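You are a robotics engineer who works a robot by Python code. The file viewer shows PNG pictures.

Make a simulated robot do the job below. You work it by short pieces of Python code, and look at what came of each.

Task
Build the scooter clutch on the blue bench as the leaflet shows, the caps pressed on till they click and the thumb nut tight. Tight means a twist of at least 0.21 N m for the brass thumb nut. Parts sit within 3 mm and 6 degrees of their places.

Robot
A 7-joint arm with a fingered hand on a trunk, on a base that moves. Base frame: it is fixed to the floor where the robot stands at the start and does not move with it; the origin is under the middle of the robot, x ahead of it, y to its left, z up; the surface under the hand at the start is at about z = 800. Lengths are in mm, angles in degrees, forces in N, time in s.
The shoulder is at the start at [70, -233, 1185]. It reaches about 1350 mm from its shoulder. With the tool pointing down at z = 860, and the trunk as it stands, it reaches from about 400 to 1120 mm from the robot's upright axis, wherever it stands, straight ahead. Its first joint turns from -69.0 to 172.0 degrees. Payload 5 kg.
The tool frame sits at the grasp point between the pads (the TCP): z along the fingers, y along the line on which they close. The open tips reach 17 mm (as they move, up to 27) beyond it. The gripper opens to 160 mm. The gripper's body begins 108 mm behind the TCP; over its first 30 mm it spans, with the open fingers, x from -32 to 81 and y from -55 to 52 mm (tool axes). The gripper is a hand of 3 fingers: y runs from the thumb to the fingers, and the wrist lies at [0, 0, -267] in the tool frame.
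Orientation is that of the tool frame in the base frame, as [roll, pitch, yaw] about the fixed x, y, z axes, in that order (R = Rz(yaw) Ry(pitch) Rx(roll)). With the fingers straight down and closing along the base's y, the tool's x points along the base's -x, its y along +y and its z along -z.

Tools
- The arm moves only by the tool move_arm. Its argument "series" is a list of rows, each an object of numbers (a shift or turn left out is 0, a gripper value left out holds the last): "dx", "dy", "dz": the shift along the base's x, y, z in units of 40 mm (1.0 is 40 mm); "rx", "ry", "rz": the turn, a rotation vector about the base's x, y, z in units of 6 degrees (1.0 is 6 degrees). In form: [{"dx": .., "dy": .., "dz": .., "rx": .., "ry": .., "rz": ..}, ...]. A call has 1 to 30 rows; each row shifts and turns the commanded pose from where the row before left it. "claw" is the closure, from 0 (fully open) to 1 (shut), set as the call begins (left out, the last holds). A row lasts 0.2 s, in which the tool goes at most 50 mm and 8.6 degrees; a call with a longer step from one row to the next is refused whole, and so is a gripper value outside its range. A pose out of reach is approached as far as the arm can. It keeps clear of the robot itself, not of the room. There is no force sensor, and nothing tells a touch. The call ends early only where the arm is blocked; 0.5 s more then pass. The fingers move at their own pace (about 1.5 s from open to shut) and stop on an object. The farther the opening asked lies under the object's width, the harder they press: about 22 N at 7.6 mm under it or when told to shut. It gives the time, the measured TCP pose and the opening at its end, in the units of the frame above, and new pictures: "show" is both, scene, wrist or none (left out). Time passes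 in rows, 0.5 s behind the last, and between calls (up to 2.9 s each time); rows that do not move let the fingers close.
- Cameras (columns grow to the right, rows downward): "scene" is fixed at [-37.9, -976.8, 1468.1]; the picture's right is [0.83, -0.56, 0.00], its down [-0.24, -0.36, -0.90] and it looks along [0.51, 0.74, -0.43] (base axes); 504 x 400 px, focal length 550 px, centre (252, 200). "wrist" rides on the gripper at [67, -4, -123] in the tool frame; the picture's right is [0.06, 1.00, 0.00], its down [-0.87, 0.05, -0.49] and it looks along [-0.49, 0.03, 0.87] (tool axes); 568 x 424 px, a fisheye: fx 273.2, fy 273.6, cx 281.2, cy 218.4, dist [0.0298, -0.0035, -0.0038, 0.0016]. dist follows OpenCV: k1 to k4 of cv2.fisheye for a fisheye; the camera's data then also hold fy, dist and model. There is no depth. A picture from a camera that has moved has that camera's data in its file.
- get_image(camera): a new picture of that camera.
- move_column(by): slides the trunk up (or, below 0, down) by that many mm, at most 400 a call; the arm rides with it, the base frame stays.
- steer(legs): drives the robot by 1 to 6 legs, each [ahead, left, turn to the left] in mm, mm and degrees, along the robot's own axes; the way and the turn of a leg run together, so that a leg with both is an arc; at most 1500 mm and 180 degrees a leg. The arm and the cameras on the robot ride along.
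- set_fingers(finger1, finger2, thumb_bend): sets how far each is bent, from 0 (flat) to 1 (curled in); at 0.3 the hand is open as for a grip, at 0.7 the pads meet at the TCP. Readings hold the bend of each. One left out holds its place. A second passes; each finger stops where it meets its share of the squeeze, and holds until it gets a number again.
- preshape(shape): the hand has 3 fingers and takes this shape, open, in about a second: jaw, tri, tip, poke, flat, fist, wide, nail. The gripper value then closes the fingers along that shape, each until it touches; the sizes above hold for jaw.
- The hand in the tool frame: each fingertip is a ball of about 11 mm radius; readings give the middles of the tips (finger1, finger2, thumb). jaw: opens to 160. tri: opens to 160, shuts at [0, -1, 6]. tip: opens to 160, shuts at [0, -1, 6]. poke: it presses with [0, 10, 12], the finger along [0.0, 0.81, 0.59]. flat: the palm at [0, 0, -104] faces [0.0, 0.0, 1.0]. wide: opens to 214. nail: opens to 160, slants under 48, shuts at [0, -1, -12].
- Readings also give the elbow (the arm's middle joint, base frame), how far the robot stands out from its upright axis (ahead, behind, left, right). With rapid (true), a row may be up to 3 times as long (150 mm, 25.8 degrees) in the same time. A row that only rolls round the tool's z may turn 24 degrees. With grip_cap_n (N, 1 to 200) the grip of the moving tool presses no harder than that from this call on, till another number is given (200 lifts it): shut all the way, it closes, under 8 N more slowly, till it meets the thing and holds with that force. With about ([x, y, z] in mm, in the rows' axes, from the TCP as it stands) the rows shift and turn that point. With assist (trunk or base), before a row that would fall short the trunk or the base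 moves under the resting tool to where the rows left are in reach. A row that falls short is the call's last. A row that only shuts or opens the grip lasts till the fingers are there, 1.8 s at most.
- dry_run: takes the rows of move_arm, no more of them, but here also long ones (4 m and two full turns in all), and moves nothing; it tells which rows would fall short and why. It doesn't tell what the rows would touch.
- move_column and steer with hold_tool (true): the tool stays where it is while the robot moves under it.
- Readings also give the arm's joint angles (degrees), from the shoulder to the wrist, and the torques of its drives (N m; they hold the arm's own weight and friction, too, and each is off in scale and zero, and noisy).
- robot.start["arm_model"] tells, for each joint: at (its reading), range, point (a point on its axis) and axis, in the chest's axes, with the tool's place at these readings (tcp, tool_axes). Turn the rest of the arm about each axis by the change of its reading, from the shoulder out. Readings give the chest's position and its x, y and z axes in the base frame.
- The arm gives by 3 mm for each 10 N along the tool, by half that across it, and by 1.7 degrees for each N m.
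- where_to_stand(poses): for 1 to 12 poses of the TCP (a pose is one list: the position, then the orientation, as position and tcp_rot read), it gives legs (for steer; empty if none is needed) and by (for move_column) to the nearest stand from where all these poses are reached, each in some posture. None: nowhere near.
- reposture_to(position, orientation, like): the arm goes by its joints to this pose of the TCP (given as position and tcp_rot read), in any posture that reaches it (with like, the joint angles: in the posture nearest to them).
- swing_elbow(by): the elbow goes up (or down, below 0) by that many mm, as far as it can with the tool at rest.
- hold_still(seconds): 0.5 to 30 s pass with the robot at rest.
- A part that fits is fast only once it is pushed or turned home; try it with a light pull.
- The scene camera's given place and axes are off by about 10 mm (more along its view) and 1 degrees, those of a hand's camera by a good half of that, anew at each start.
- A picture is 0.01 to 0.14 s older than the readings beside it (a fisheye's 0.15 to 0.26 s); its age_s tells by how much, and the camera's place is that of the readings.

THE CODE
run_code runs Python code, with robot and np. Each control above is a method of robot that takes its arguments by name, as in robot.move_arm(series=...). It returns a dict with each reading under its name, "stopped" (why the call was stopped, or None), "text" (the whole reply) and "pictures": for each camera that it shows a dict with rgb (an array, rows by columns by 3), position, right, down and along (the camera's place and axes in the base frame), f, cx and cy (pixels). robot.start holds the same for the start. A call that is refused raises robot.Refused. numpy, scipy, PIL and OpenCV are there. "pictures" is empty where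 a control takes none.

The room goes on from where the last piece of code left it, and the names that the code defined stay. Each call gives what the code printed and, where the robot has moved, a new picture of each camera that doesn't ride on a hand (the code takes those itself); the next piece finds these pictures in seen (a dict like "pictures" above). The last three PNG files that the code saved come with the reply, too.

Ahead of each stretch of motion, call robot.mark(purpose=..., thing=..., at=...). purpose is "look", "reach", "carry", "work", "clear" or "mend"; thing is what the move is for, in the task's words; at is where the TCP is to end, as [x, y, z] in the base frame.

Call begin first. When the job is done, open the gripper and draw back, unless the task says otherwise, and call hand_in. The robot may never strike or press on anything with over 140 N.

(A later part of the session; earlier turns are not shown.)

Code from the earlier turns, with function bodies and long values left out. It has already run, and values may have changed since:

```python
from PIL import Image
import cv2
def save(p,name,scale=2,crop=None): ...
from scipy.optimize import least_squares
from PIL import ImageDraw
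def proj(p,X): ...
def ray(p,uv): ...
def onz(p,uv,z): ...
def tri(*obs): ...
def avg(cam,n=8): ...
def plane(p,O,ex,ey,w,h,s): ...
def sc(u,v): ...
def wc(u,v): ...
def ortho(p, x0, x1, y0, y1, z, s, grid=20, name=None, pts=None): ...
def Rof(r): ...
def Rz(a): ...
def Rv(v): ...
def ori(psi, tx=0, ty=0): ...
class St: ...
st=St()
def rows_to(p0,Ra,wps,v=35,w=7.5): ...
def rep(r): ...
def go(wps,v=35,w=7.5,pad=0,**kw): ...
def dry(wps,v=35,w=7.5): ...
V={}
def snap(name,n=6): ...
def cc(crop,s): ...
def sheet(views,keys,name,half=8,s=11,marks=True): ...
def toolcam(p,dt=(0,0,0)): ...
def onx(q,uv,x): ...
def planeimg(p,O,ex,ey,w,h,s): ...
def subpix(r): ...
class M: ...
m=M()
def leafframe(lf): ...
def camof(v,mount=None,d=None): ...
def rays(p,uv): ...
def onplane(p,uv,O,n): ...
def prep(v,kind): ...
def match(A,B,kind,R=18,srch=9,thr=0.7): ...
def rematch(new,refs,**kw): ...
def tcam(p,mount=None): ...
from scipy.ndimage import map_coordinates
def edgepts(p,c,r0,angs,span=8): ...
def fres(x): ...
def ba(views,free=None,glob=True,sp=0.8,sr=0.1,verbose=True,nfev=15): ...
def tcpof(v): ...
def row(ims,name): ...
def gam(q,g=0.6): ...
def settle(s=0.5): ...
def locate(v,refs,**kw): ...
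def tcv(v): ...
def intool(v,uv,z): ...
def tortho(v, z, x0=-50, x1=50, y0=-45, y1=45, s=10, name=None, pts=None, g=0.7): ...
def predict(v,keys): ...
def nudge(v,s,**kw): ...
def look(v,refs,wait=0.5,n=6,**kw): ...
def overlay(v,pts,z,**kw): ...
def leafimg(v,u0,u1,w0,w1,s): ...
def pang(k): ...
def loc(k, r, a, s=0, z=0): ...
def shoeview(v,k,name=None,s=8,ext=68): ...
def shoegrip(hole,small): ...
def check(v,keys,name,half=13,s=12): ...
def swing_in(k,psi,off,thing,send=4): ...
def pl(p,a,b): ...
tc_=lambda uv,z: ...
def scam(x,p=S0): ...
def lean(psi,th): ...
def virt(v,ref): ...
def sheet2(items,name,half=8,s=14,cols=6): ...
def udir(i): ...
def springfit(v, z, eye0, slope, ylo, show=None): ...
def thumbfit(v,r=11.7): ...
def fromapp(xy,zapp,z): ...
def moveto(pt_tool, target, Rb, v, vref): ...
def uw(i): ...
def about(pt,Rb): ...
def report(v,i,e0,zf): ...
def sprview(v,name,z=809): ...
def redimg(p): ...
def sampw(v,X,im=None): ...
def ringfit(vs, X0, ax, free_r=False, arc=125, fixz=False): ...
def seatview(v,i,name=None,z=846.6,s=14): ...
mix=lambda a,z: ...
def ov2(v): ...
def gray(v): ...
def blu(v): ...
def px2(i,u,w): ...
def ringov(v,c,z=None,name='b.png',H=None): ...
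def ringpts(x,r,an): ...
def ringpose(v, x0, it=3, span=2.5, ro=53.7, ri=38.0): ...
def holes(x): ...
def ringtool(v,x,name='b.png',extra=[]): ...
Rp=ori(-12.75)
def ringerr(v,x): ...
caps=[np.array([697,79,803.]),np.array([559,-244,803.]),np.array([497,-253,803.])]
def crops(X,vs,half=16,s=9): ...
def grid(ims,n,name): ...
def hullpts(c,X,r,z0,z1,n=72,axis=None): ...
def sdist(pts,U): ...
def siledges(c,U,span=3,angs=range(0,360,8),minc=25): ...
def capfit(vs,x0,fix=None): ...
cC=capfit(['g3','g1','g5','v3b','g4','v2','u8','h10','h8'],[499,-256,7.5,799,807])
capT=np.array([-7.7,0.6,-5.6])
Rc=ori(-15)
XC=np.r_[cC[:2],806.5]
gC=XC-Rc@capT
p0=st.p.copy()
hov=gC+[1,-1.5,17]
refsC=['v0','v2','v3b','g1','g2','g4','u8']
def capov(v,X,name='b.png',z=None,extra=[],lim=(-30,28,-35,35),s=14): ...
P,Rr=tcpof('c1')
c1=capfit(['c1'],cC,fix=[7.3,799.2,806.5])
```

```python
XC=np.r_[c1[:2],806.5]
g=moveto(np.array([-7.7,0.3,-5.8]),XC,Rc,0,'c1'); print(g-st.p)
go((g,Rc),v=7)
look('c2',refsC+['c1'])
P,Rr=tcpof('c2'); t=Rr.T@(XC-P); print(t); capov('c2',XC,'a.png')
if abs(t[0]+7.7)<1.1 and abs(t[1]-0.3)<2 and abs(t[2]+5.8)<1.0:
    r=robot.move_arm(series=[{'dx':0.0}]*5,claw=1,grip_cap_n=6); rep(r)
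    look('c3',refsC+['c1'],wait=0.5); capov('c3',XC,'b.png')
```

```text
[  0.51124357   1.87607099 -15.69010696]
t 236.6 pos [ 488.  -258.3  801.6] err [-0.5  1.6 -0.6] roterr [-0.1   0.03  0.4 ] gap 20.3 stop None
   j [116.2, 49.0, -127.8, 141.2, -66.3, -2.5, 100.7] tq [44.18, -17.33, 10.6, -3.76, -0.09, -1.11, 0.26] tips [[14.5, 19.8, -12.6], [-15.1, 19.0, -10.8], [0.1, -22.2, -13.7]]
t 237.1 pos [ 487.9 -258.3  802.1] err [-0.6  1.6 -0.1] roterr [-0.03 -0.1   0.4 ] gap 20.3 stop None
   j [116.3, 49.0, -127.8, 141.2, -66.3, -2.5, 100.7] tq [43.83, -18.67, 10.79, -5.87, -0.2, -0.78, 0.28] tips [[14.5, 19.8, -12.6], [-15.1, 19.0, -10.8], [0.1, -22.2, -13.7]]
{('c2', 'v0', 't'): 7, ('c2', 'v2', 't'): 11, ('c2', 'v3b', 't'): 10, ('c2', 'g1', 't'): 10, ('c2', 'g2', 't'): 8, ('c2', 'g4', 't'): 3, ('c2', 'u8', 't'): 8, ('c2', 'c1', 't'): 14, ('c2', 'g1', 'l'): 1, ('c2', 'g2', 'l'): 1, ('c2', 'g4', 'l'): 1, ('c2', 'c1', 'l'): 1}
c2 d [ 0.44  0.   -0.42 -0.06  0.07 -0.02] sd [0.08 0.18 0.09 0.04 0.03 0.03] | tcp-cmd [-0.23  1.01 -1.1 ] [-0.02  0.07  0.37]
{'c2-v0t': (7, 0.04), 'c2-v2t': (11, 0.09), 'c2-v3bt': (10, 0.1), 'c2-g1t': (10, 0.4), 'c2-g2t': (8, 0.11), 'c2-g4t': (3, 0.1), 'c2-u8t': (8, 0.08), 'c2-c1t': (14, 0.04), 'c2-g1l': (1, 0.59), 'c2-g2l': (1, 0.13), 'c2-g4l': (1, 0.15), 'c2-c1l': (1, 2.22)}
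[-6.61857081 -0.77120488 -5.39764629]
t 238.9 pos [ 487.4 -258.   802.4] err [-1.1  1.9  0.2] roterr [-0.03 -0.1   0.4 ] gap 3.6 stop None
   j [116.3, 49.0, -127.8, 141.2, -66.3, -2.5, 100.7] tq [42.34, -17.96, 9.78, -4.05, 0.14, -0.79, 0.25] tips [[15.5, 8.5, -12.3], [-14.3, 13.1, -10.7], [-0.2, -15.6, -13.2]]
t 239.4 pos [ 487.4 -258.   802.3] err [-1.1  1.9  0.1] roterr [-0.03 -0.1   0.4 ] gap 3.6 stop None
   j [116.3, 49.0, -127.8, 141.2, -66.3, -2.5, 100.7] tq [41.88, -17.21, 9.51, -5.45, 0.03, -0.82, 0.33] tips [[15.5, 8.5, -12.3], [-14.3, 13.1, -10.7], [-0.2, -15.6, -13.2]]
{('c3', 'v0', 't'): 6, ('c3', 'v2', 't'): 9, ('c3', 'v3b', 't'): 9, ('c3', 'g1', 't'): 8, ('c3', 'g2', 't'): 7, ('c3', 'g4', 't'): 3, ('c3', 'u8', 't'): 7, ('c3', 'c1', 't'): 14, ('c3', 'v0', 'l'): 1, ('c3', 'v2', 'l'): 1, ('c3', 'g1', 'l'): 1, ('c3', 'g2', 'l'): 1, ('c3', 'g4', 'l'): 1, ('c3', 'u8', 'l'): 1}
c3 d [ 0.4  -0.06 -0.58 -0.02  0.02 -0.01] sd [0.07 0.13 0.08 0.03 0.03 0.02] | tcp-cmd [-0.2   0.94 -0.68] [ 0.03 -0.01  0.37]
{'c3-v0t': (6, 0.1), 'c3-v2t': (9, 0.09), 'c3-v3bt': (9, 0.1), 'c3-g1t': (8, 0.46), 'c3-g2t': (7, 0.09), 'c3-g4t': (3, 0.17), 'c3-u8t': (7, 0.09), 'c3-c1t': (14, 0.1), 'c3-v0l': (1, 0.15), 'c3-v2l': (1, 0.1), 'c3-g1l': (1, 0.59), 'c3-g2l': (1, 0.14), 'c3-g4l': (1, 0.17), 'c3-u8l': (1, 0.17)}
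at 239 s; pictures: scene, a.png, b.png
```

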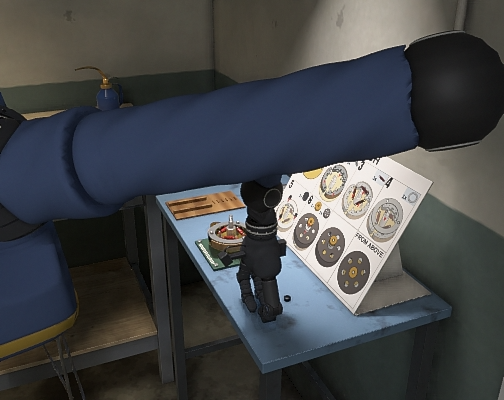

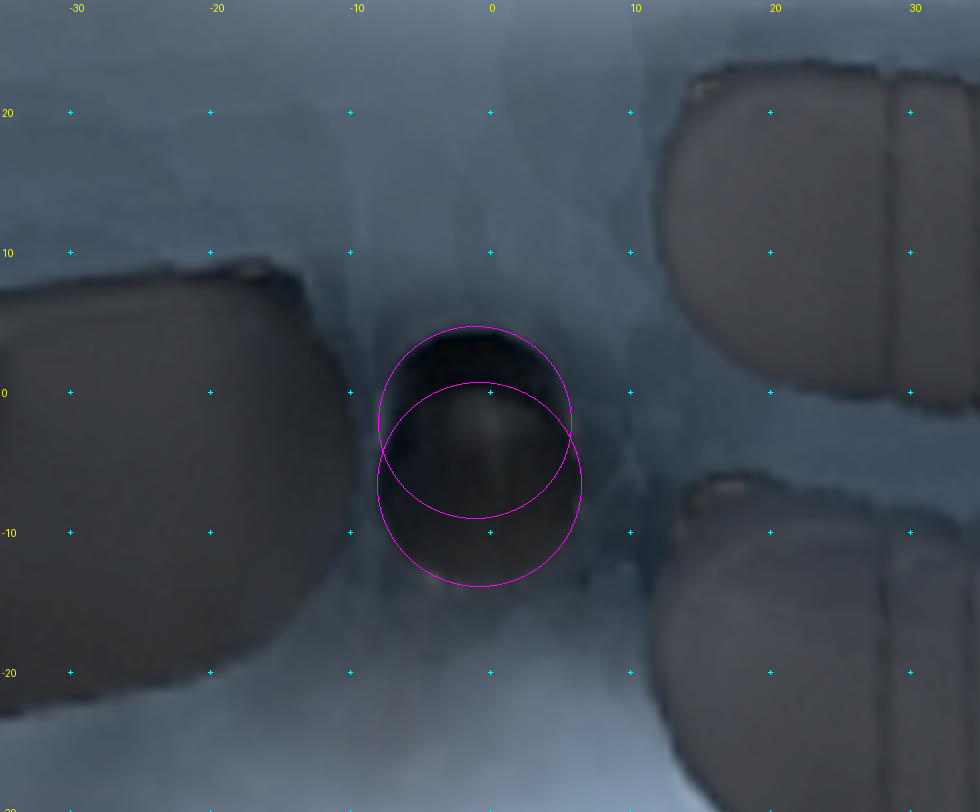

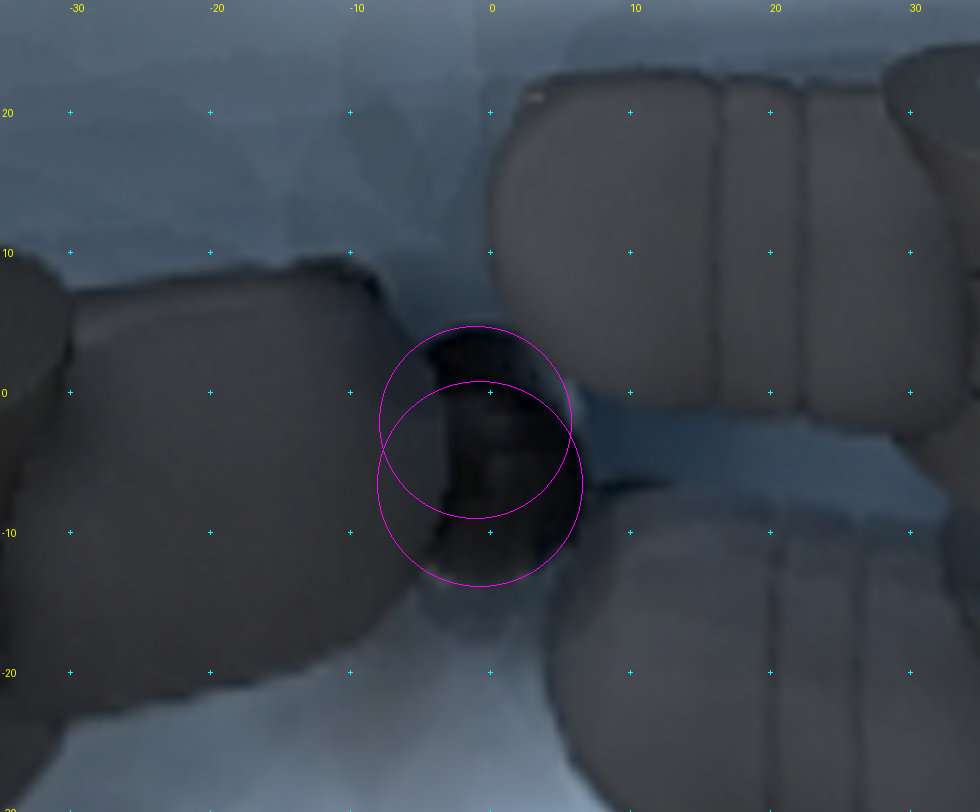

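```python
robot.mark(purpose='carry',thing='cap 1',at=[float(m.L['P2'][0]-7),float(m.L['P2'][1]+2),854.0])
go((st.p+[0,0,24],Rc),v=6)
look('c4',refsC+['c1'])
def tv(v,z=-5.5,g=0.45,s=14): return tortho(v,z,x0=-25,x1=15,y0=-20,y1=20,s=s,g=g)
row([tv(v) for v in ['c2','c3','c4']],'a.png')
```

```text
t 240.7 pos [ 486.9 -259.5  826.3] err [-1.6  0.4  0.1] roterr [-0.03 -0.1   0.4 ] gap 3.6 stop None
   j [118.6, 49.7, -126.4, 142.2, -67.6, 0.4, 101.3] tq [42.11, -18.61, 10.32, -6.11, -0.28, -0.76, 0.18] tips [[15.5, 8.5, -12.3], [-14.3, 13.1, -10.7], [-0.2, -15.6, -13.2]]
t 241.2 pos [ 486.8 -259.6  826.2] err [-1.7  0.3 -0. ] roterr [-0.03 -0.1   0.4 ] gap 3.6 stop None
   j [118.6, 49.7, -126.4, 142.2, -67.6, 0.4, 101.4] tq [42.85, -19.54, 11.07, -6.16, -0.23, -0.88, 0.11] tips [[15.5, 8.5, -12.3], [-14.3, 13.1, -10.7], [-0.2, -15.6, -13.2]]
{('c4', 'v0', 't'): 5, ('c4', 'v2', 't'): 8, ('c4', 'v3b', 't'): 9, ('c4', 'g1', 't'): 10, ('c4', 'g2', 't'): 8, ('c4', 'g4', 't'): 2, ('c4', 'u8', 't'): 7, ('c4', 'c1', 't'): 14, ('c4', 'v0', 'l'): 1, ('c4', 'v3b', 'l'): 1, ('c4', 'g1', 'l'): 1, ('c4', 'g2', 'l'): 1, ('c4', 'u8', 'l'): 1, ('c4', 'c1', 'l'): 3}
c4 d [ 0.15 -0.6  -0.44 -0.07 -0.03  0.08] sd [0.09 0.22 0.1  0.05 0.04 0.03] | tcp-cmd [-1.64  0.68 -1.32] [-0.06  0.07  0.34]
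{'c4-v0t': (5, 0.07), 'c4-v2t': (8, 0.08), 'c4-v3bt': (9, 0.08), 'c4-g1t': (10, 0.38), 'c4-g2t': (8, 0.11), 'c4-g4t': (2, 0.13), 'c4-u8t': (7, 0.06), 'c4-c1t': (14, 0.03), 'c4-v0l': (1, 0.08), 'c4-v3bl': (1, 0.11), 'c4-g1l': (1, 0.44), 'c4-g2l': (1, 0.07), 'c4-u8l': (1, 0.05), 'c4-c1l': (3, 0.31)}
at 241 s; pictures: scene, a.png
```

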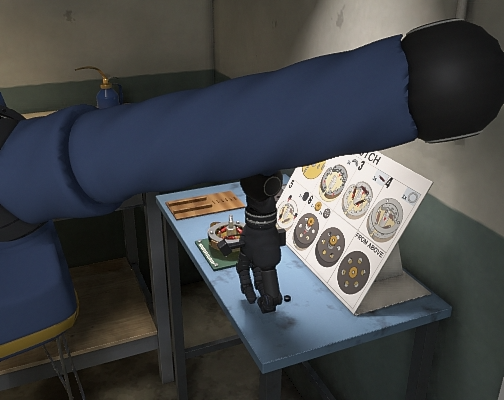

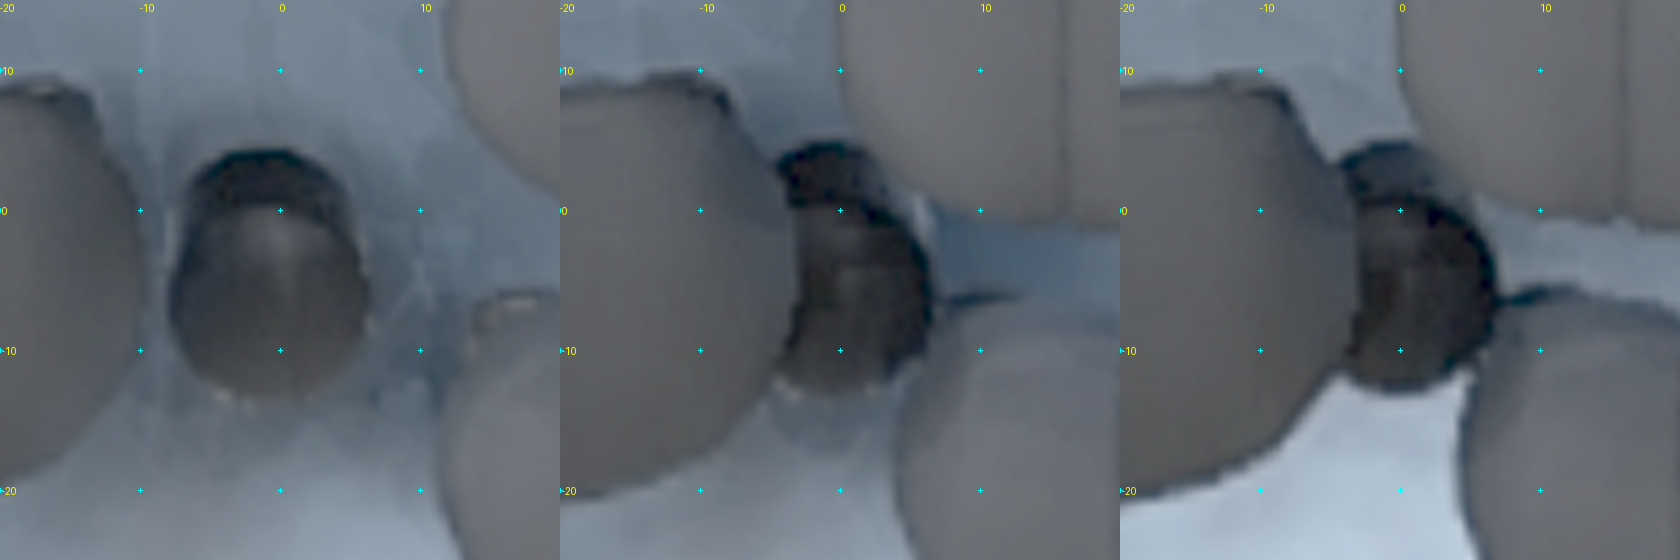

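```python
cb=np.array([-6.4,-0.4,2.3]); Rq=ori(-15)
h=m.L['P2']+[0,0,5.5]-Rq@cb-np.array([-0.8,1.4,-0.6]); p0=st.p.copy(); print(h)
for k in ['S','P1','P3']: print(k,(Rq.T@(m.L[k]-h+[0,0,11])).round(1))
go([(np.r_[p0[:2]*0.7+h[:2]*0.3,872],Rq),(np.r_[p0[:2]*0.15+h[:2]*0.85+[-4,0],888],Rq),(np.r_[h[:2],880],Rq)],v=24)
go((h,Rq),v=7)
refsP=['v0','v1','v2','h8','g4','h5','u0','m4','u5','u8']
look('c5',refsP)
def caperr(v,k,cb):
    P,Rr=tcpof(v); e=P+Rr@cb-m.L[k]; print(v,'cap bottom - pin top',e.round(2)); return e
def capov2(v,k,cb,s=14):
    P,Rr=tcpof(v); X=P+Rr@cb; q=tortho(v,-5.5,x0=-25,x1=15,y0=-20,y1=20,s=s,g=0.5)
    pts=[]; qq=tcv(v)['position']
    d=ImageDraw.Draw(q)
    for t,r,col in ((cb,7.2,(255,0,255)),(cb-[0,0,7.3],7.2,(255,0,255)),(Rr.T@(m.L[k]-P),2.3,(0,255,0)),(Rr.T@(np.r_[m.L[k][:2],851.9]-P),4.05,(255,255,0))):
        kk=(-5.5-qq[2])/(t[2]-qq[2]); u=qq+(t-qq)*kk; a,b=(u[1]+20)*s,(15-u[0])*s; rr=r*kk*s; d.ellipse([a-rr,b-rr,a+rr,b+rr],outline=col)
    return q
caperr('c5','P2',cb); row([capov2('c4','P2',cb),capov2('c5','P2',cb)],'b.png'); save(V['c5'],'a.png',2)
```

```text
[526.24393008  -0.60857214 865.5823826 ]
S [-50.9  -6.6 -41.2]
P1 [-80.   29.3  -2.6]
P3 [-67.5 -49.7  -2.6]
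t 244.2 pos [525.6   0.8 877.6] err [-0.6  1.4 -2.4] roterr [-0.1   0.03  0.4 ] gap 3.1 stop None
   j [117.3, 19.0, -113.0, 130.9, -63.5, 10.9, 123.8] tq [53.7, -5.44, 12.86, -8.43, -0.2, -0.93, 0.39] tips [[14.0, 8.7, -13.1], [-14.3, 13.1, -10.7], [-0.2, -15.6, -13.2]]
t 245.2 pos [525.9   1.  864.3] err [-0.3  1.6 -1.3] roterr [0.03 0.1  0.4 ] gap 2.6 stop None
   j [116.0, 18.7, -113.6, 130.6, -63.4, 9.4, 123.6] tq [56.32, -4.77, 13.23, -7.5, -0.21, -0.65, 0.4] tips [[14.0, 8.7, -13.1], [-15.3, 12.1, -11.3], [-0.2, -15.5, -12.0]]
t 245.7 pos [525.9   1.  864.3] err [-0.3  1.6 -1.3] roterr [ 0.  -0.   0.4] gap 2.6 stop None
   j [116.0, 18.7, -113.6, 130.6, -63.4, 9.3, 123.6] tq [56.1, -5.18, 11.72, -7.8, -0.19, -0.72, 0.25] tips [[14.0, 8.7, -13.1], [-15.3, 12.1, -11.3], [-0.2, -15.5, -12.0]]
{('c5', 'v0', 't'): 11, ('c5', 'v1', 't'): 14, ('c5', 'v2', 't'): 13, ('c5', 'h8', 't'): 7, ('c5', 'g4', 't'): 6, ('c5', 'h5', 't'): 6, ('c5', 'u0', 't'): 3, ('c5', 'm4', 't'): 7, ('c5', 'u5', 't'): 14, ('c5', 'u8', 't'): 16, ('c5', 'v0', 'l'): 18, ('c5', 'v1', 'l'): 16, ('c5', 'v2', 'l'): 15, ('c5', 'h8', 'l'): 6, ('c5', 'g4', 'l'): 4, ('c5', 'u0', 'l'): 13, ('c5', 'm4', 'l'): 11, ('c5', 'u5', 'l'): 20, ('c5', 'u8', 'l'): 20}
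c5 d [-0.2   0.03 -0.85  0.02 -0.04  0.04] sd [0.1  0.07 0.11 0.01 0.02 0.01] | tcp-cmd [ 0.29  1.34 -1.63] [ 0.01 -0.    0.39]
{'c5-v0t': (11, 0.11), 'c5-v1t': (14, 0.08), 'c5-v2t': (13, 0.1), 'c5-h8t': (7, 0.1), 'c5-g4t': (6, 0.05), 'c5-h5t': (6, 0.09), 'c5-u0t': (3, 0.01), 'c5-m4t': (7, 0.14), 'c5-u5t': (14, 0.1), 'c5-u8t': (16, 0.09), 'c5-v0l': (18, 0.04), 'c5-v1l': (16, 0.03), 'c5-v2l': (15, 0.04), 'c5-h8l': (6, 0.04), 'c5-g4l': (4, 0.1), 'c5-u0l': (13, 0.03), 'c5-m4l': (11, 0.03), 'c5-u5l': (20, 0.03), 'c5-u8l': (20, 0.03)}
c5 cap bottom - pin top [ 1.1  -0.02  4.47]
at 246 s; pictures: scene, b.png, a.png
```

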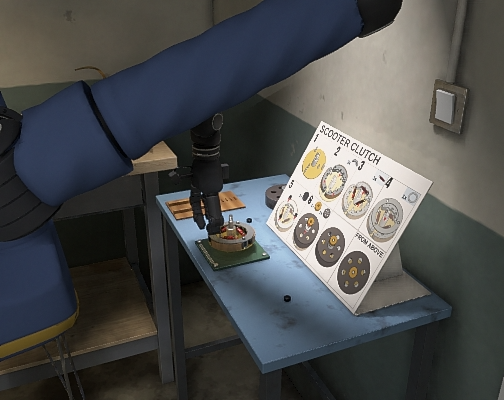

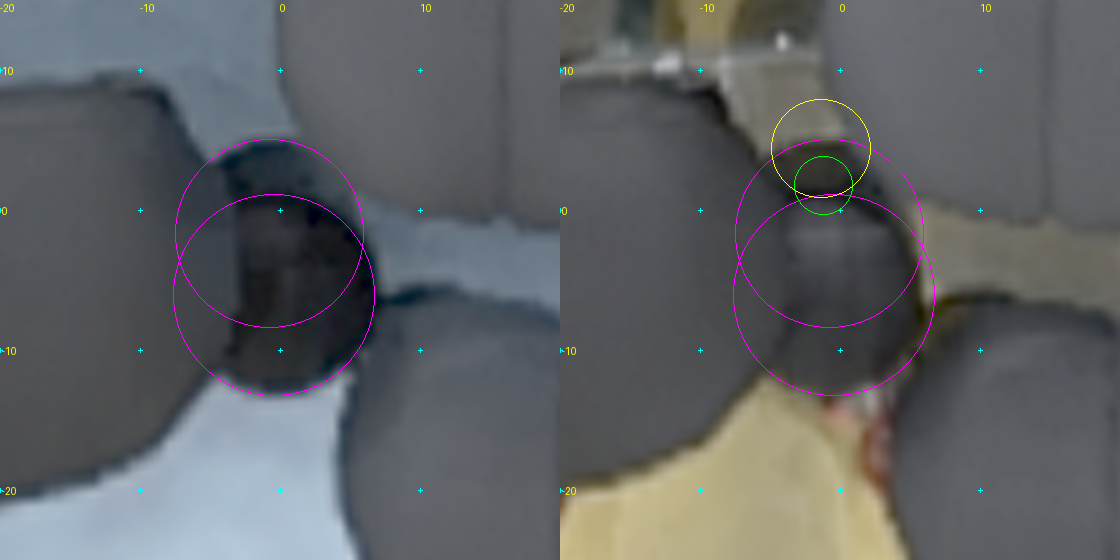

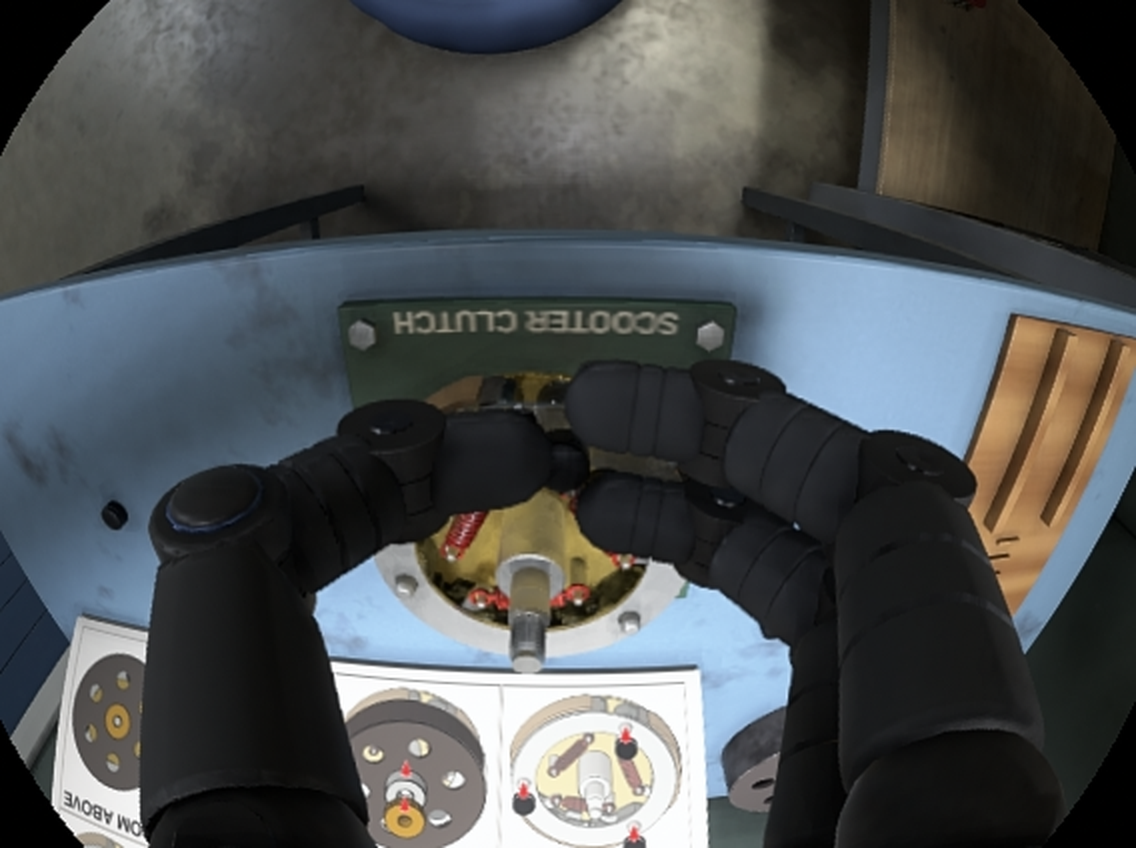

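```python
def capin(v,cb0,z0=None,show=False):
    # fit the held cap's x,y from the free parts of its outline, at a given height
    q=tcv(v); x=np.array(cb0[:2],float); g_=gray(q['rgb']); zb=cb0[2]; zt=zb-7.3
    for span in (1.6,1.0):
        E=[]
        for z,angs in ((zb,range(-25,16,5)),(zt,list(range(50,96,5))+list(range(150,201,5)))):
            for a in np.radians(list(angs)):
                t=np.arange(7.15-span,7.15+span,0.04); X=np.c_[x[0]+t*np.cos(a),x[1]+t*np.sin(a),z+0*t]; uv=proj(q,X)
                pr=map_coordinates(g_,[uv[:,1],uv[:,0]],order=3); d=np.gradient(pr); i=np.argmax(d)
                if 2<i<len(t)-3 and pr[-1]-pr[0]>8: E.append(X[i,:2])
        E=np.array(E); f=least_squares(lambda y:np.linalg.norm(E-y[:2],axis=1)-7.1,x,loss='soft_l1',f_scale=0.1); x=f.x
    print(v,'cap in hand',x.round(2),len(E),np.median(np.abs(f.fun)).round(2),np.median(f.fun).round(2)); return np.r_[x,zb]
capin('c4',cb); cb=capin('c5',cb+[0,-0.8,0]); e=caperr('c5','P2',cb)
go((st.p+np.r_[-e[:2],-e[2]+1.0],Rq),v=2.5)
look('c6',refsP+['c5']); cb=capin('c6',cb); e=caperr('c6','P2',cb); row([capov2('c6','P2',cb)],'b.png')
```

```text
c4 cap in hand [-6.4   0.26] 29 0.16 0.16
c5 cap in hand [-6.33 -0.98] 26 0.19 0.16
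c5 cap bottom - pin top [ 0.89 -0.57  4.47]
t 246.5 pos [525.    2.4 861.1] err [-0.4  2.4 -1. ] roterr [ 0.  -0.   0.4] gap 2.6 stop None
   j [115.7, 18.6, -113.7, 130.7, -63.3, 8.9, 123.8] tq [55.37, -6.02, 13.58, -7.12, -0.21, -0.93, 0.26] tips [[14.0, 8.7, -13.1], [-15.3, 12.1, -11.3], [-0.2, -15.5, -12.0]]
t 247.0 pos [524.5   1.7 860.1] err [-0.9  1.7 -2. ] roterr [ 0.  -0.   0.4] gap 2.6 stop None
   j [115.6, 18.5, -113.7, 130.7, -63.3, 8.9, 123.9] tq [54.22, -4.86, 13.31, -7.84, -0.14, -0.87, 0.17] tips [[14.0, 8.7, -13.1], [-15.3, 12.1, -11.3], [-0.2, -15.5, -12.0]]
{('c6', 'v0', 't'): 16, ('c6', 'v1', 't'): 16, ('c6', 'v2', 't'): 16, ('c6', 'h8', 't'): 8, ('c6', 'g4', 't'): 8, ('c6', 'h5', 't'): 8, ('c6', 'u0', 't'): 4, ('c6', 'm4', 't'): 8, ('c6', 'u5', 't'): 18, ('c6', 'u8', 't'): 19, ('c6', 'c5', 't'): 22, ('c6', 'v0', 'l'): 15, ('c6', 'v1', 'l'): 15, ('c6', 'v2', 'l'): 12, ('c6', 'h8', 'l'): 4, ('c6', 'g4', 'l'): 3, ('c6', 'u0', 'l'): 11, ('c6', 'm4', 'l'): 10, ('c6', 'u5', 'l'): 17, ('c6', 'u8', 'l'): 17, ('c6', 'c5', 'l'): 18}
c6 d [ 0.19  0.41 -0.12  0.04  0.05  0.08] sd [0.08 0.06 0.09 0.01 0.02 0.01] | tcp-cmd [-0.82  1.29 -1.83] [ 0.03 -0.    0.4 ]
{'c6-v0t': (16, 0.11), 'c6-v1t': (16, 0.09), 'c6-v2t': (16, 0.09), 'c6-h8t': (8, 0.14), 'c6-g4t': (8, 0.06), 'c6-h5t': (8, 0.13), 'c6-u0t': (4, 0.03), 'c6-m4t': (8, 0.12), 'c6-u5t': (18, 0.11), 'c6-u8t': (19, 0.09), 'c6-c5t': (22, 0.07), 'c6-v0l': (15, 0.03), 'c6-v1l': (15, 0.04), 'c6-v2l': (12, 0.04), 'c6-h8l': (4, 0.03), 'c6-g4l': (3, 0.07), 'c6-u0l': (11, 0.02), 'c6-m4l': (10, 0.03), 'c6-u5l': (17, 0.03), 'c6-u8l': (17, 0.03), 'c6-c5l': (18, 0.02)}
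c6 cap in hand [-6.26 -0.99] 22 0.18 0.11
c6 cap bottom - pin top [-1.19 -0.03  0.8 ]
at 247 s; pictures: scene, b.png
```

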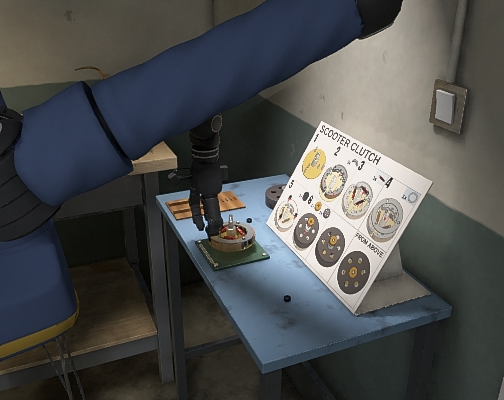

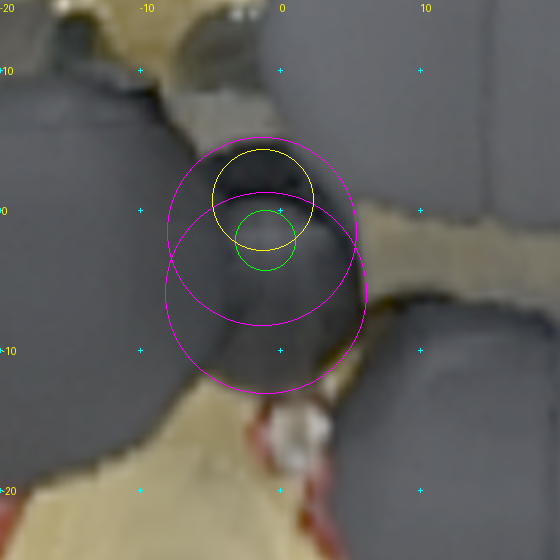

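```python
p0=st.p.copy()
go([(p0+[0.75,0,-0.3],Rq),(p0+[0.75,0,-3.6],Rq)],v=1.7)
look('c7',refsP+['c5']); cb7=capin('c7',cb); e=caperr('c7','P2',cb7); row([capov2('c6','P2',cb),capov2('c7','P2',cb7)],'b.png')
```

```text
t 247.8 pos [525.3   2.2 856.9] err [-0.8  2.2 -1.6] roterr [0.03 0.1  0.4 ] gap 2.4 stop None
   j [115.3, 18.5, -113.9, 130.5, -63.3, 8.5, 123.7] tq [55.87, -5.24, 13.42, -6.68, 0.02, -0.87, 0.42] tips [[14.0, 8.7, -13.1], [-14.2, 13.1, -11.2], [-0.2, -15.5, -12.0]]
t 248.3 pos [525.3   2.3 857. ] err [-0.8  2.3 -1.5] roterr [ 0.  -0.   0.4] gap 2.4 stop None
   j [115.3, 18.4, -113.9, 130.5, -63.3, 8.5, 123.7] tq [54.29, -4.97, 12.84, -8.1, -0.12, -0.93, 0.17] tips [[14.0, 8.7, -13.1], [-14.2, 13.1, -11.2], [-0.2, -15.5, -12.0]]
{('c7', 'v0', 't'): 15, ('c7', 'v1', 't'): 15, ('c7', 'v2', 't'): 13, ('c7', 'h8', 't'): 6, ('c7', 'g4', 't'): 7, ('c7', 'h5', 't'): 7, ('c7', 'u0', 't'): 2, ('c7', 'm4', 't'): 7, ('c7', 'u5', 't'): 15, ('c7', 'u8', 't'): 18, ('c7', 'c5', 't'): 19, ('c7', 'v0', 'l'): 14, ('c7', 'v1', 'l'): 15, ('c7', 'v2', 'l'): 12, ('c7', 'h8', 'l'): 3, ('c7', 'g4', 'l'): 3, ('c7', 'u0', 'l'): 8, ('c7', 'm4', 'l'): 9, ('c7', 'u5', 'l'): 16, ('c7', 'u8', 'l'): 17, ('c7', 'c5', 'l'): 18}
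c7 d [-0.47 -0.35 -0.01 -0.03  0.08  0.01] sd [0.09 0.07 0.1  0.01 0.02 0.01] | tcp-cmd [-0.41  1.48 -2.01] [ 0.01 -0.01  0.38]
{'c7-v0t': (15, 0.14), 'c7-v1t': (15, 0.1), 'c7-v2t': (13, 0.12), 'c7-h8t': (6, 0.12), 'c7-g4t': (7, 0.14), 'c7-h5t': (7, 0.12), 'c7-u0t': (2, 0.05), 'c7-m4t': (7, 0.12), 'c7-u5t': (15, 0.06), 'c7-u8t': (18, 0.11), 'c7-c5t': (19, 0.08), 'c7-v0l': (14, 0.04), 'c7-v1l': (15, 0.03), 'c7-v2l': (12, 0.03), 'c7-h8l': (3, 0.04), 'c7-g4l': (3, 0.07), 'c7-u0l': (8, 0.04), 'c7-m4l': (9, 0.05), 'c7-u5l': (16, 0.03), 'c7-u8l': (17, 0.02), 'c7-c5l': (18, 0.02)}
c7 cap in hand [-6.12 -0.48] 29 0.13 0.04
c7 cap bottom - pin top [-0.03  0.68 -2.98]
at 248 s; pictures: scene, b.png
```

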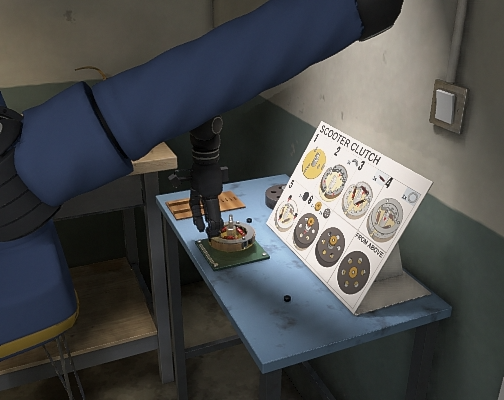

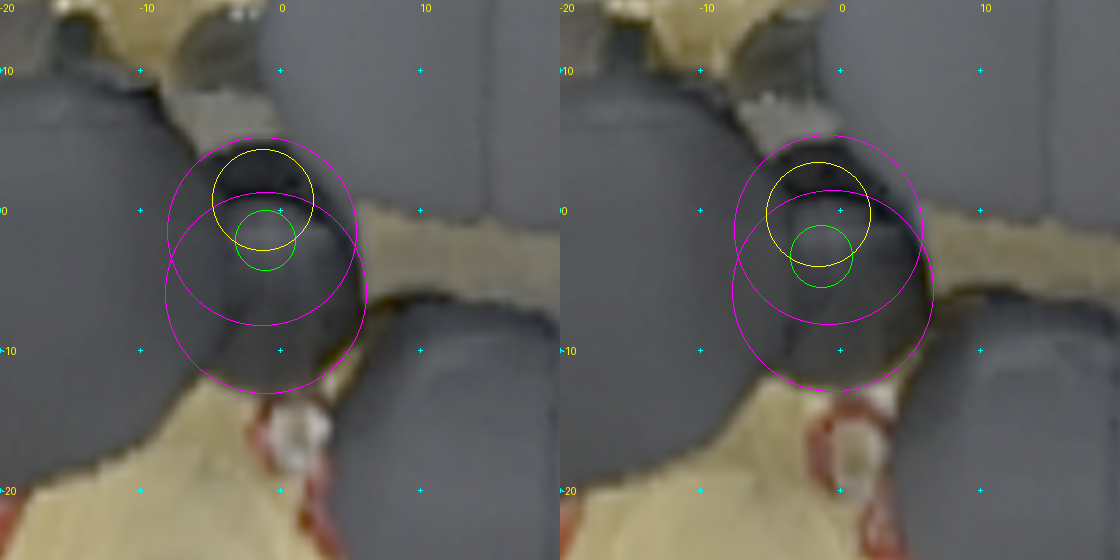

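```python
robot.mark(purpose='work',thing='cap 1',at=[float(st.p[0]),float(st.p[1]),854.0])
go((st.p+[0,-0.4,-3.5],Rq),v=1.8,grip_cap_n=12)
look('c8',refsP+['c5']); cb8=capin('c8',cb); e=caperr('c8','P2',cb8)
go((st.p+[0,0,-4.5],Rq),v=1.8)
look('c9',refsP+['c5']); cb9=capin('c9',cb); e=caperr('c9','P2',cb9)
row([capov2('c7','P2',cb7),capov2('c8','P2',cb8),capov2('c9','P2',cb9)],'b.png')
```

```text
t 248.9 pos [524.7   1.4 856.5] err [-1.4  1.8  1.5] roterr [-0.03 -0.1   0.4 ] gap 2.1 stop None
   j [115.2, 18.5, -113.9, 130.5, -63.3, 8.3, 123.6] tq [49.41, -5.72, 7.95, -6.68, 0.13, -1.14, 0.17] tips [[15.4, 4.4, -14.6], [-14.2, 13.1, -11.2], [0.1, -16.3, -12.9]]
t 249.4 pos [524.7   1.3 856.4] err [-1.4  1.7  1.4] roterr [-0.03 -0.1   0.4 ] gap 2.0 stop None
   j [115.2, 18.5, -113.9, 130.5, -63.3, 8.3, 123.6] tq [50.85, -5.67, 10.4, -7.7, -0.18, -1.13, 0.32] tips [[14.4, 4.9, -14.7], [-14.2, 13.1, -11.2], [0.2, -15.0, -13.1]]
{('c8', 'v0', 't'): 13, ('c8', 'v1', 't'): 13, ('c8', 'v2', 't'): 12, ('c8', 'h8', 't'): 8, ('c8', 'g4', 't'): 5, ('c8', 'h5', 't'): 6, ('c8', 'u0', 't'): 2, ('c8', 'm4', 't'): 8, ('c8', 'u5', 't'): 14, ('c8', 'u8', 't'): 15, ('c8', 'c5', 't'): 19, ('c8', 'v0', 'l'): 14, ('c8', 'v1', 'l'): 15, ('c8', 'v2', 'l'): 12, ('c8', 'h8', 'l'): 3, ('c8', 'g4', 'l'): 3, ('c8', 'u0', 'l'): 10, ('c8', 'm4', 'l'): 9, ('c8', 'u5', 'l'): 17, ('c8', 'u8', 'l'): 17, ('c8', 'c5', 'l'): 17}
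c8 d [-0.14 -0.03  0.23  0.01 -0.07  0.11] sd [0.09 0.07 0.1  0.01 0.02 0.01] | tcp-cmd [-0.36  1.28  0.46] [ 0.   -0.12  0.39]
{'c8-v0t': (13, 0.1), 'c8-v1t': (13, 0.06), 'c8-v2t': (12, 0.11), 'c8-h8t': (8, 0.1), 'c8-g4t': (5, 0.09), 'c8-h5t': (6, 0.11), 'c8-u0t': (2, 0.04), 'c8-m4t': (8, 0.2), 'c8-u5t': (14, 0.07), 'c8-u8t': (15, 0.07), 'c8-c5t': (19, 0.09), 'c8-v0l': (14, 0.04), 'c8-v1l': (15, 0.04), 'c8-v2l': (12, 0.03), 'c8-h8l': (3, 0.05), 'c8-g4l': (3, 0.05), 'c8-u0l': (10, 0.03), 'c8-m4l': (9, 0.03), 'c8-u5l': (17, 0.03), 'c8-u8l': (17, 0.03), 'c8-c5l': (17, 0.03)}
c8 cap in hand [-6.64  0.41] 18 0.13 0.04
c8 cap bottom - pin top [ 0.75  0.82 -4.  ]
t 250.5 pos [524.    1.7 854.1] err [-2.1  2.1  3.6] roterr [-0.05 -0.19  0.4 ] gap 3.9 stop None
   j [114.9, 18.5, -114.1, 130.5, -63.4, 7.9, 123.5] tq [46.05, -4.73, 4.56, -7.42, -0.41, -2.24, 0.05] tips [[14.4, 4.9, -14.7], [-14.9, 13.4, -11.8], [0.6, -15.1, -13.8]]
t 251.0 pos [524.    1.8 854.1] err [-2.1  2.2  3.6] roterr [-0.05 -0.19  0.4 ] gap 3.9 stop None
   j [114.9, 18.5, -114.0, 130.5, -63.4, 8.0, 123.6] tq [44.96, -7.7, 8.03, -7.38, 0.21, -1.95, 0.3] tips [[14.4, 4.9, -14.7], [-14.9, 13.4, -11.8], [0.6, -15.1, -13.8]]
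{('c9', 'v0', 't'): 14, ('c9', 'v1', 't'): 14, ('c9', 'v2', 't'): 11, ('c9', 'h8', 't'): 6, ('c9', 'g4', 't'): 6, ('c9', 'h5', 't'): 5, ('c9', 'u0', 't'): 2, ('c9', 'm4', 't'): 6, ('c9', 'u5', 't'): 13, ('c9', 'u8', 't'): 15, ('c9', 'c5', 't'): 18, ('c9', 'v0', 'l'): 13, ('c9', 'v1', 'l'): 14, ('c9', 'v2', 'l'): 11, ('c9', 'h8', 'l'): 4, ('c9', 'g4', 'l'): 3, ('c9', 'u0', 'l'): 9, ('c9', 'm4', 'l'): 8, ('c9', 'u5', 'l'): 16, ('c9', 'u8', 'l'): 16, ('c9', 'c5', 'l'): 16}
c9 d [-0.04  0.6   0.29  0.08 -0.05  0.04] sd [0.09 0.07 0.1  0.01 0.02 0.01] | tcp-cmd [-0.67  0.32  2.73] [-0.03 -0.21  0.36]
{'c9-v0t': (14, 0.13), 'c9-v1t': (14, 0.05), 'c9-v2t': (11, 0.11), 'c9-h8t': (6, 0.1), 'c9-g4t': (6, 0.1), 'c9-h5t': (5, 0.08), 'c9-u0t': (2, 0.03), 'c9-m4t': (6, 0.16), 'c9-u5t': (13, 0.11), 'c9-u8t': (15, 0.12), 'c9-c5t': (18, 0.09), 'c9-v0l': (13, 0.05), 'c9-v1l': (14, 0.03), 'c9-v2l': (11, 0.03), 'c9-h8l': (4, 0.06), 'c9-g4l': (3, 0.08), 'c9-u0l': (9, 0.03), 'c9-m4l': (8, 0.05), 'c9-u5l': (16, 0.03), 'c9-u8l': (16, 0.03), 'c9-c5l': (16, 0.02)}
c9 cap in hand [-7.56  1.08] 18 0.19 0.08
c9 cap bottom - pin top [ 1.5   0.27 -6.21]
at 251 s; pictures: scene, b.png
```

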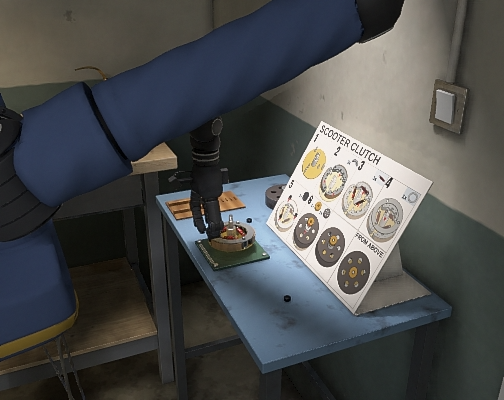

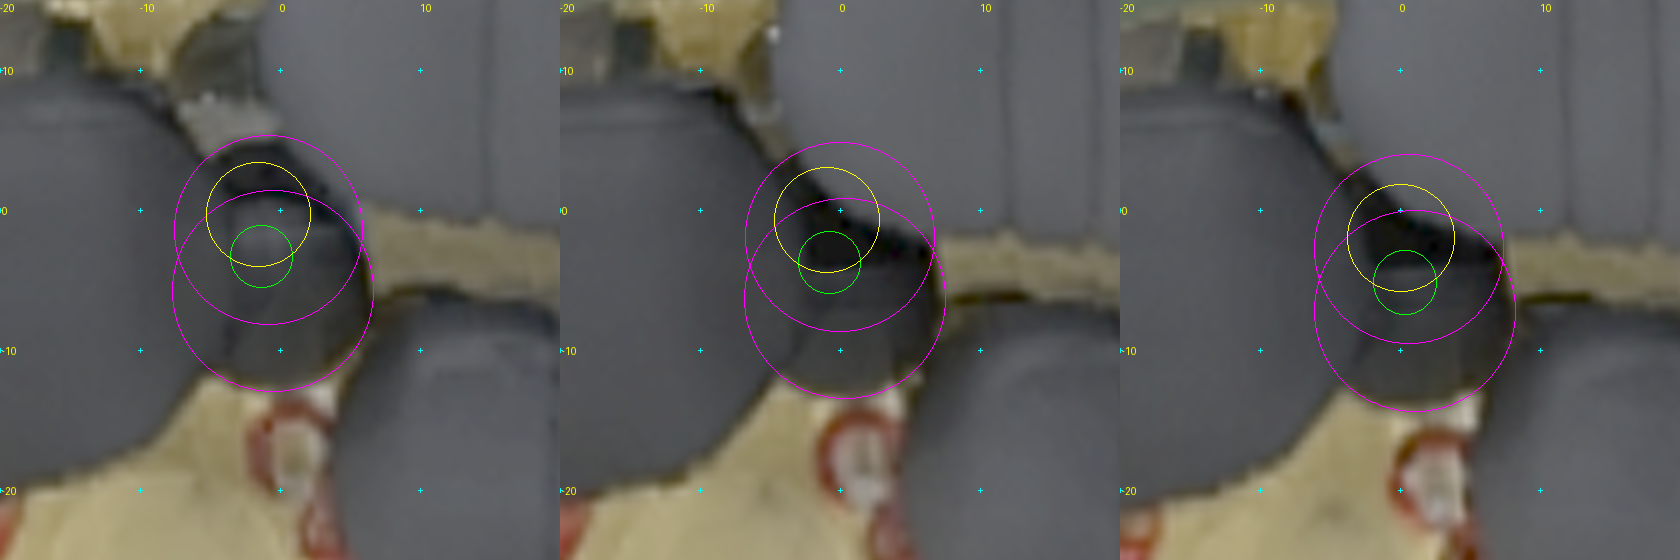

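```python
go((st.p+[0,0,8.0],Rq),v=2.7,grip_cap_n=4)
look('c10',refsP+['c5']); cb10=capin('c10',cb9); e=caperr('c10','P2',cb10)
row([capov2('c7','P2',cb7),capov2('c9','P2',cb9),capov2('c10','P2',cb10)],'b.png')
```

```text
t 252.0 pos [525.1   1.1 856. ] err [-1.   1.5 -2.5] roterr [0.03 0.1  0.5 ] gap 1.5 stop None
   j [115.6, 18.5, -114.3, 130.6, -62.9, 8.6, 123.5] tq [59.28, -3.07, 12.83, -7.71, -0.85, -0.8, 0.3] tips [[14.9, 6.8, -13.3], [-14.7, 13.4, -9.7], [0.4, -14.5, -13.0]]
t 252.5 pos [525.3   0.1 857.2] err [-0.8  0.5 -1.3] roterr [0.03 0.1  0.4 ] gap 1.5 stop None
   j [115.6, 18.6, -114.2, 130.6, -63.0, 8.7, 123.5] tq [57.34, -5.35, 12.82, -7.12, -0.77, -0.57, 0.28] tips [[14.9, 6.8, -13.3], [-14.7, 13.4, -9.7], [-0.1, -15.2, -12.0]]
{('c10', 'v0', 't'): 13, ('c10', 'v1', 't'): 15, ('c10', 'v2', 't'): 13, ('c10', 'h8', 't'): 8, ('c10', 'g4', 't'): 8, ('c10', 'h5', 't'): 8, ('c10', 'u0', 't'): 2, ('c10', 'm4', 't'): 9, ('c10', 'u5', 't'): 15, ('c10', 'u8', 't'): 17, ('c10', 'c5', 't'): 21, ('c10', 'v0', 'l'): 14, ('c10', 'v1', 'l'): 15, ('c10', 'v2', 'l'): 12, ('c10', 'h8', 'l'): 4, ('c10', 'g4', 'l'): 4, ('c10', 'u0', 'l'): 9, ('c10', 'm4', 'l'): 9, ('c10', 'u5', 'l'): 17, ('c10', 'u8', 'l'): 17, ('c10', 'c5', 'l'): 17}
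c10 d [-0.27 -0.81 -0.94 -0.04 -0.06  0.03] sd [0.08 0.06 0.09 0.01 0.02 0.01] | tcp-cmd [-0.07  0.38 -2.33] [0.01 0.06 0.44]
{'c10-v0t': (13, 0.08), 'c10-v1t': (15, 0.07), 'c10-v2t': (13, 0.09), 'c10-h8t': (8, 0.09), 'c10-g4t': (8, 0.1), 'c10-h5t': (8, 0.06), 'c10-u0t': (2, 0.01), 'c10-m4t': (9, 0.16), 'c10-u5t': (15, 0.09), 'c10-u8t': (17, 0.1), 'c10-c5t': (21, 0.06), 'c10-v0l': (14, 0.04), 'c10-v1l': (15, 0.03), 'c10-v2l': (12, 0.04), 'c10-h8l': (4, 0.04), 'c10-g4l': (4, 0.04), 'c10-u0l': (9, 0.04), 'c10-m4l': (9, 0.03), 'c10-u5l': (17, 0.03), 'c10-u8l': (17, 0.03), 'c10-c5l': (17, 0.02)}
c10 cap in hand [-8.33  1.63] 15 0.08 -0.0
c10 cap bottom - pin top [ 2.98  0.68 -3.31]
at 252 s; pictures: scene, b.png
```

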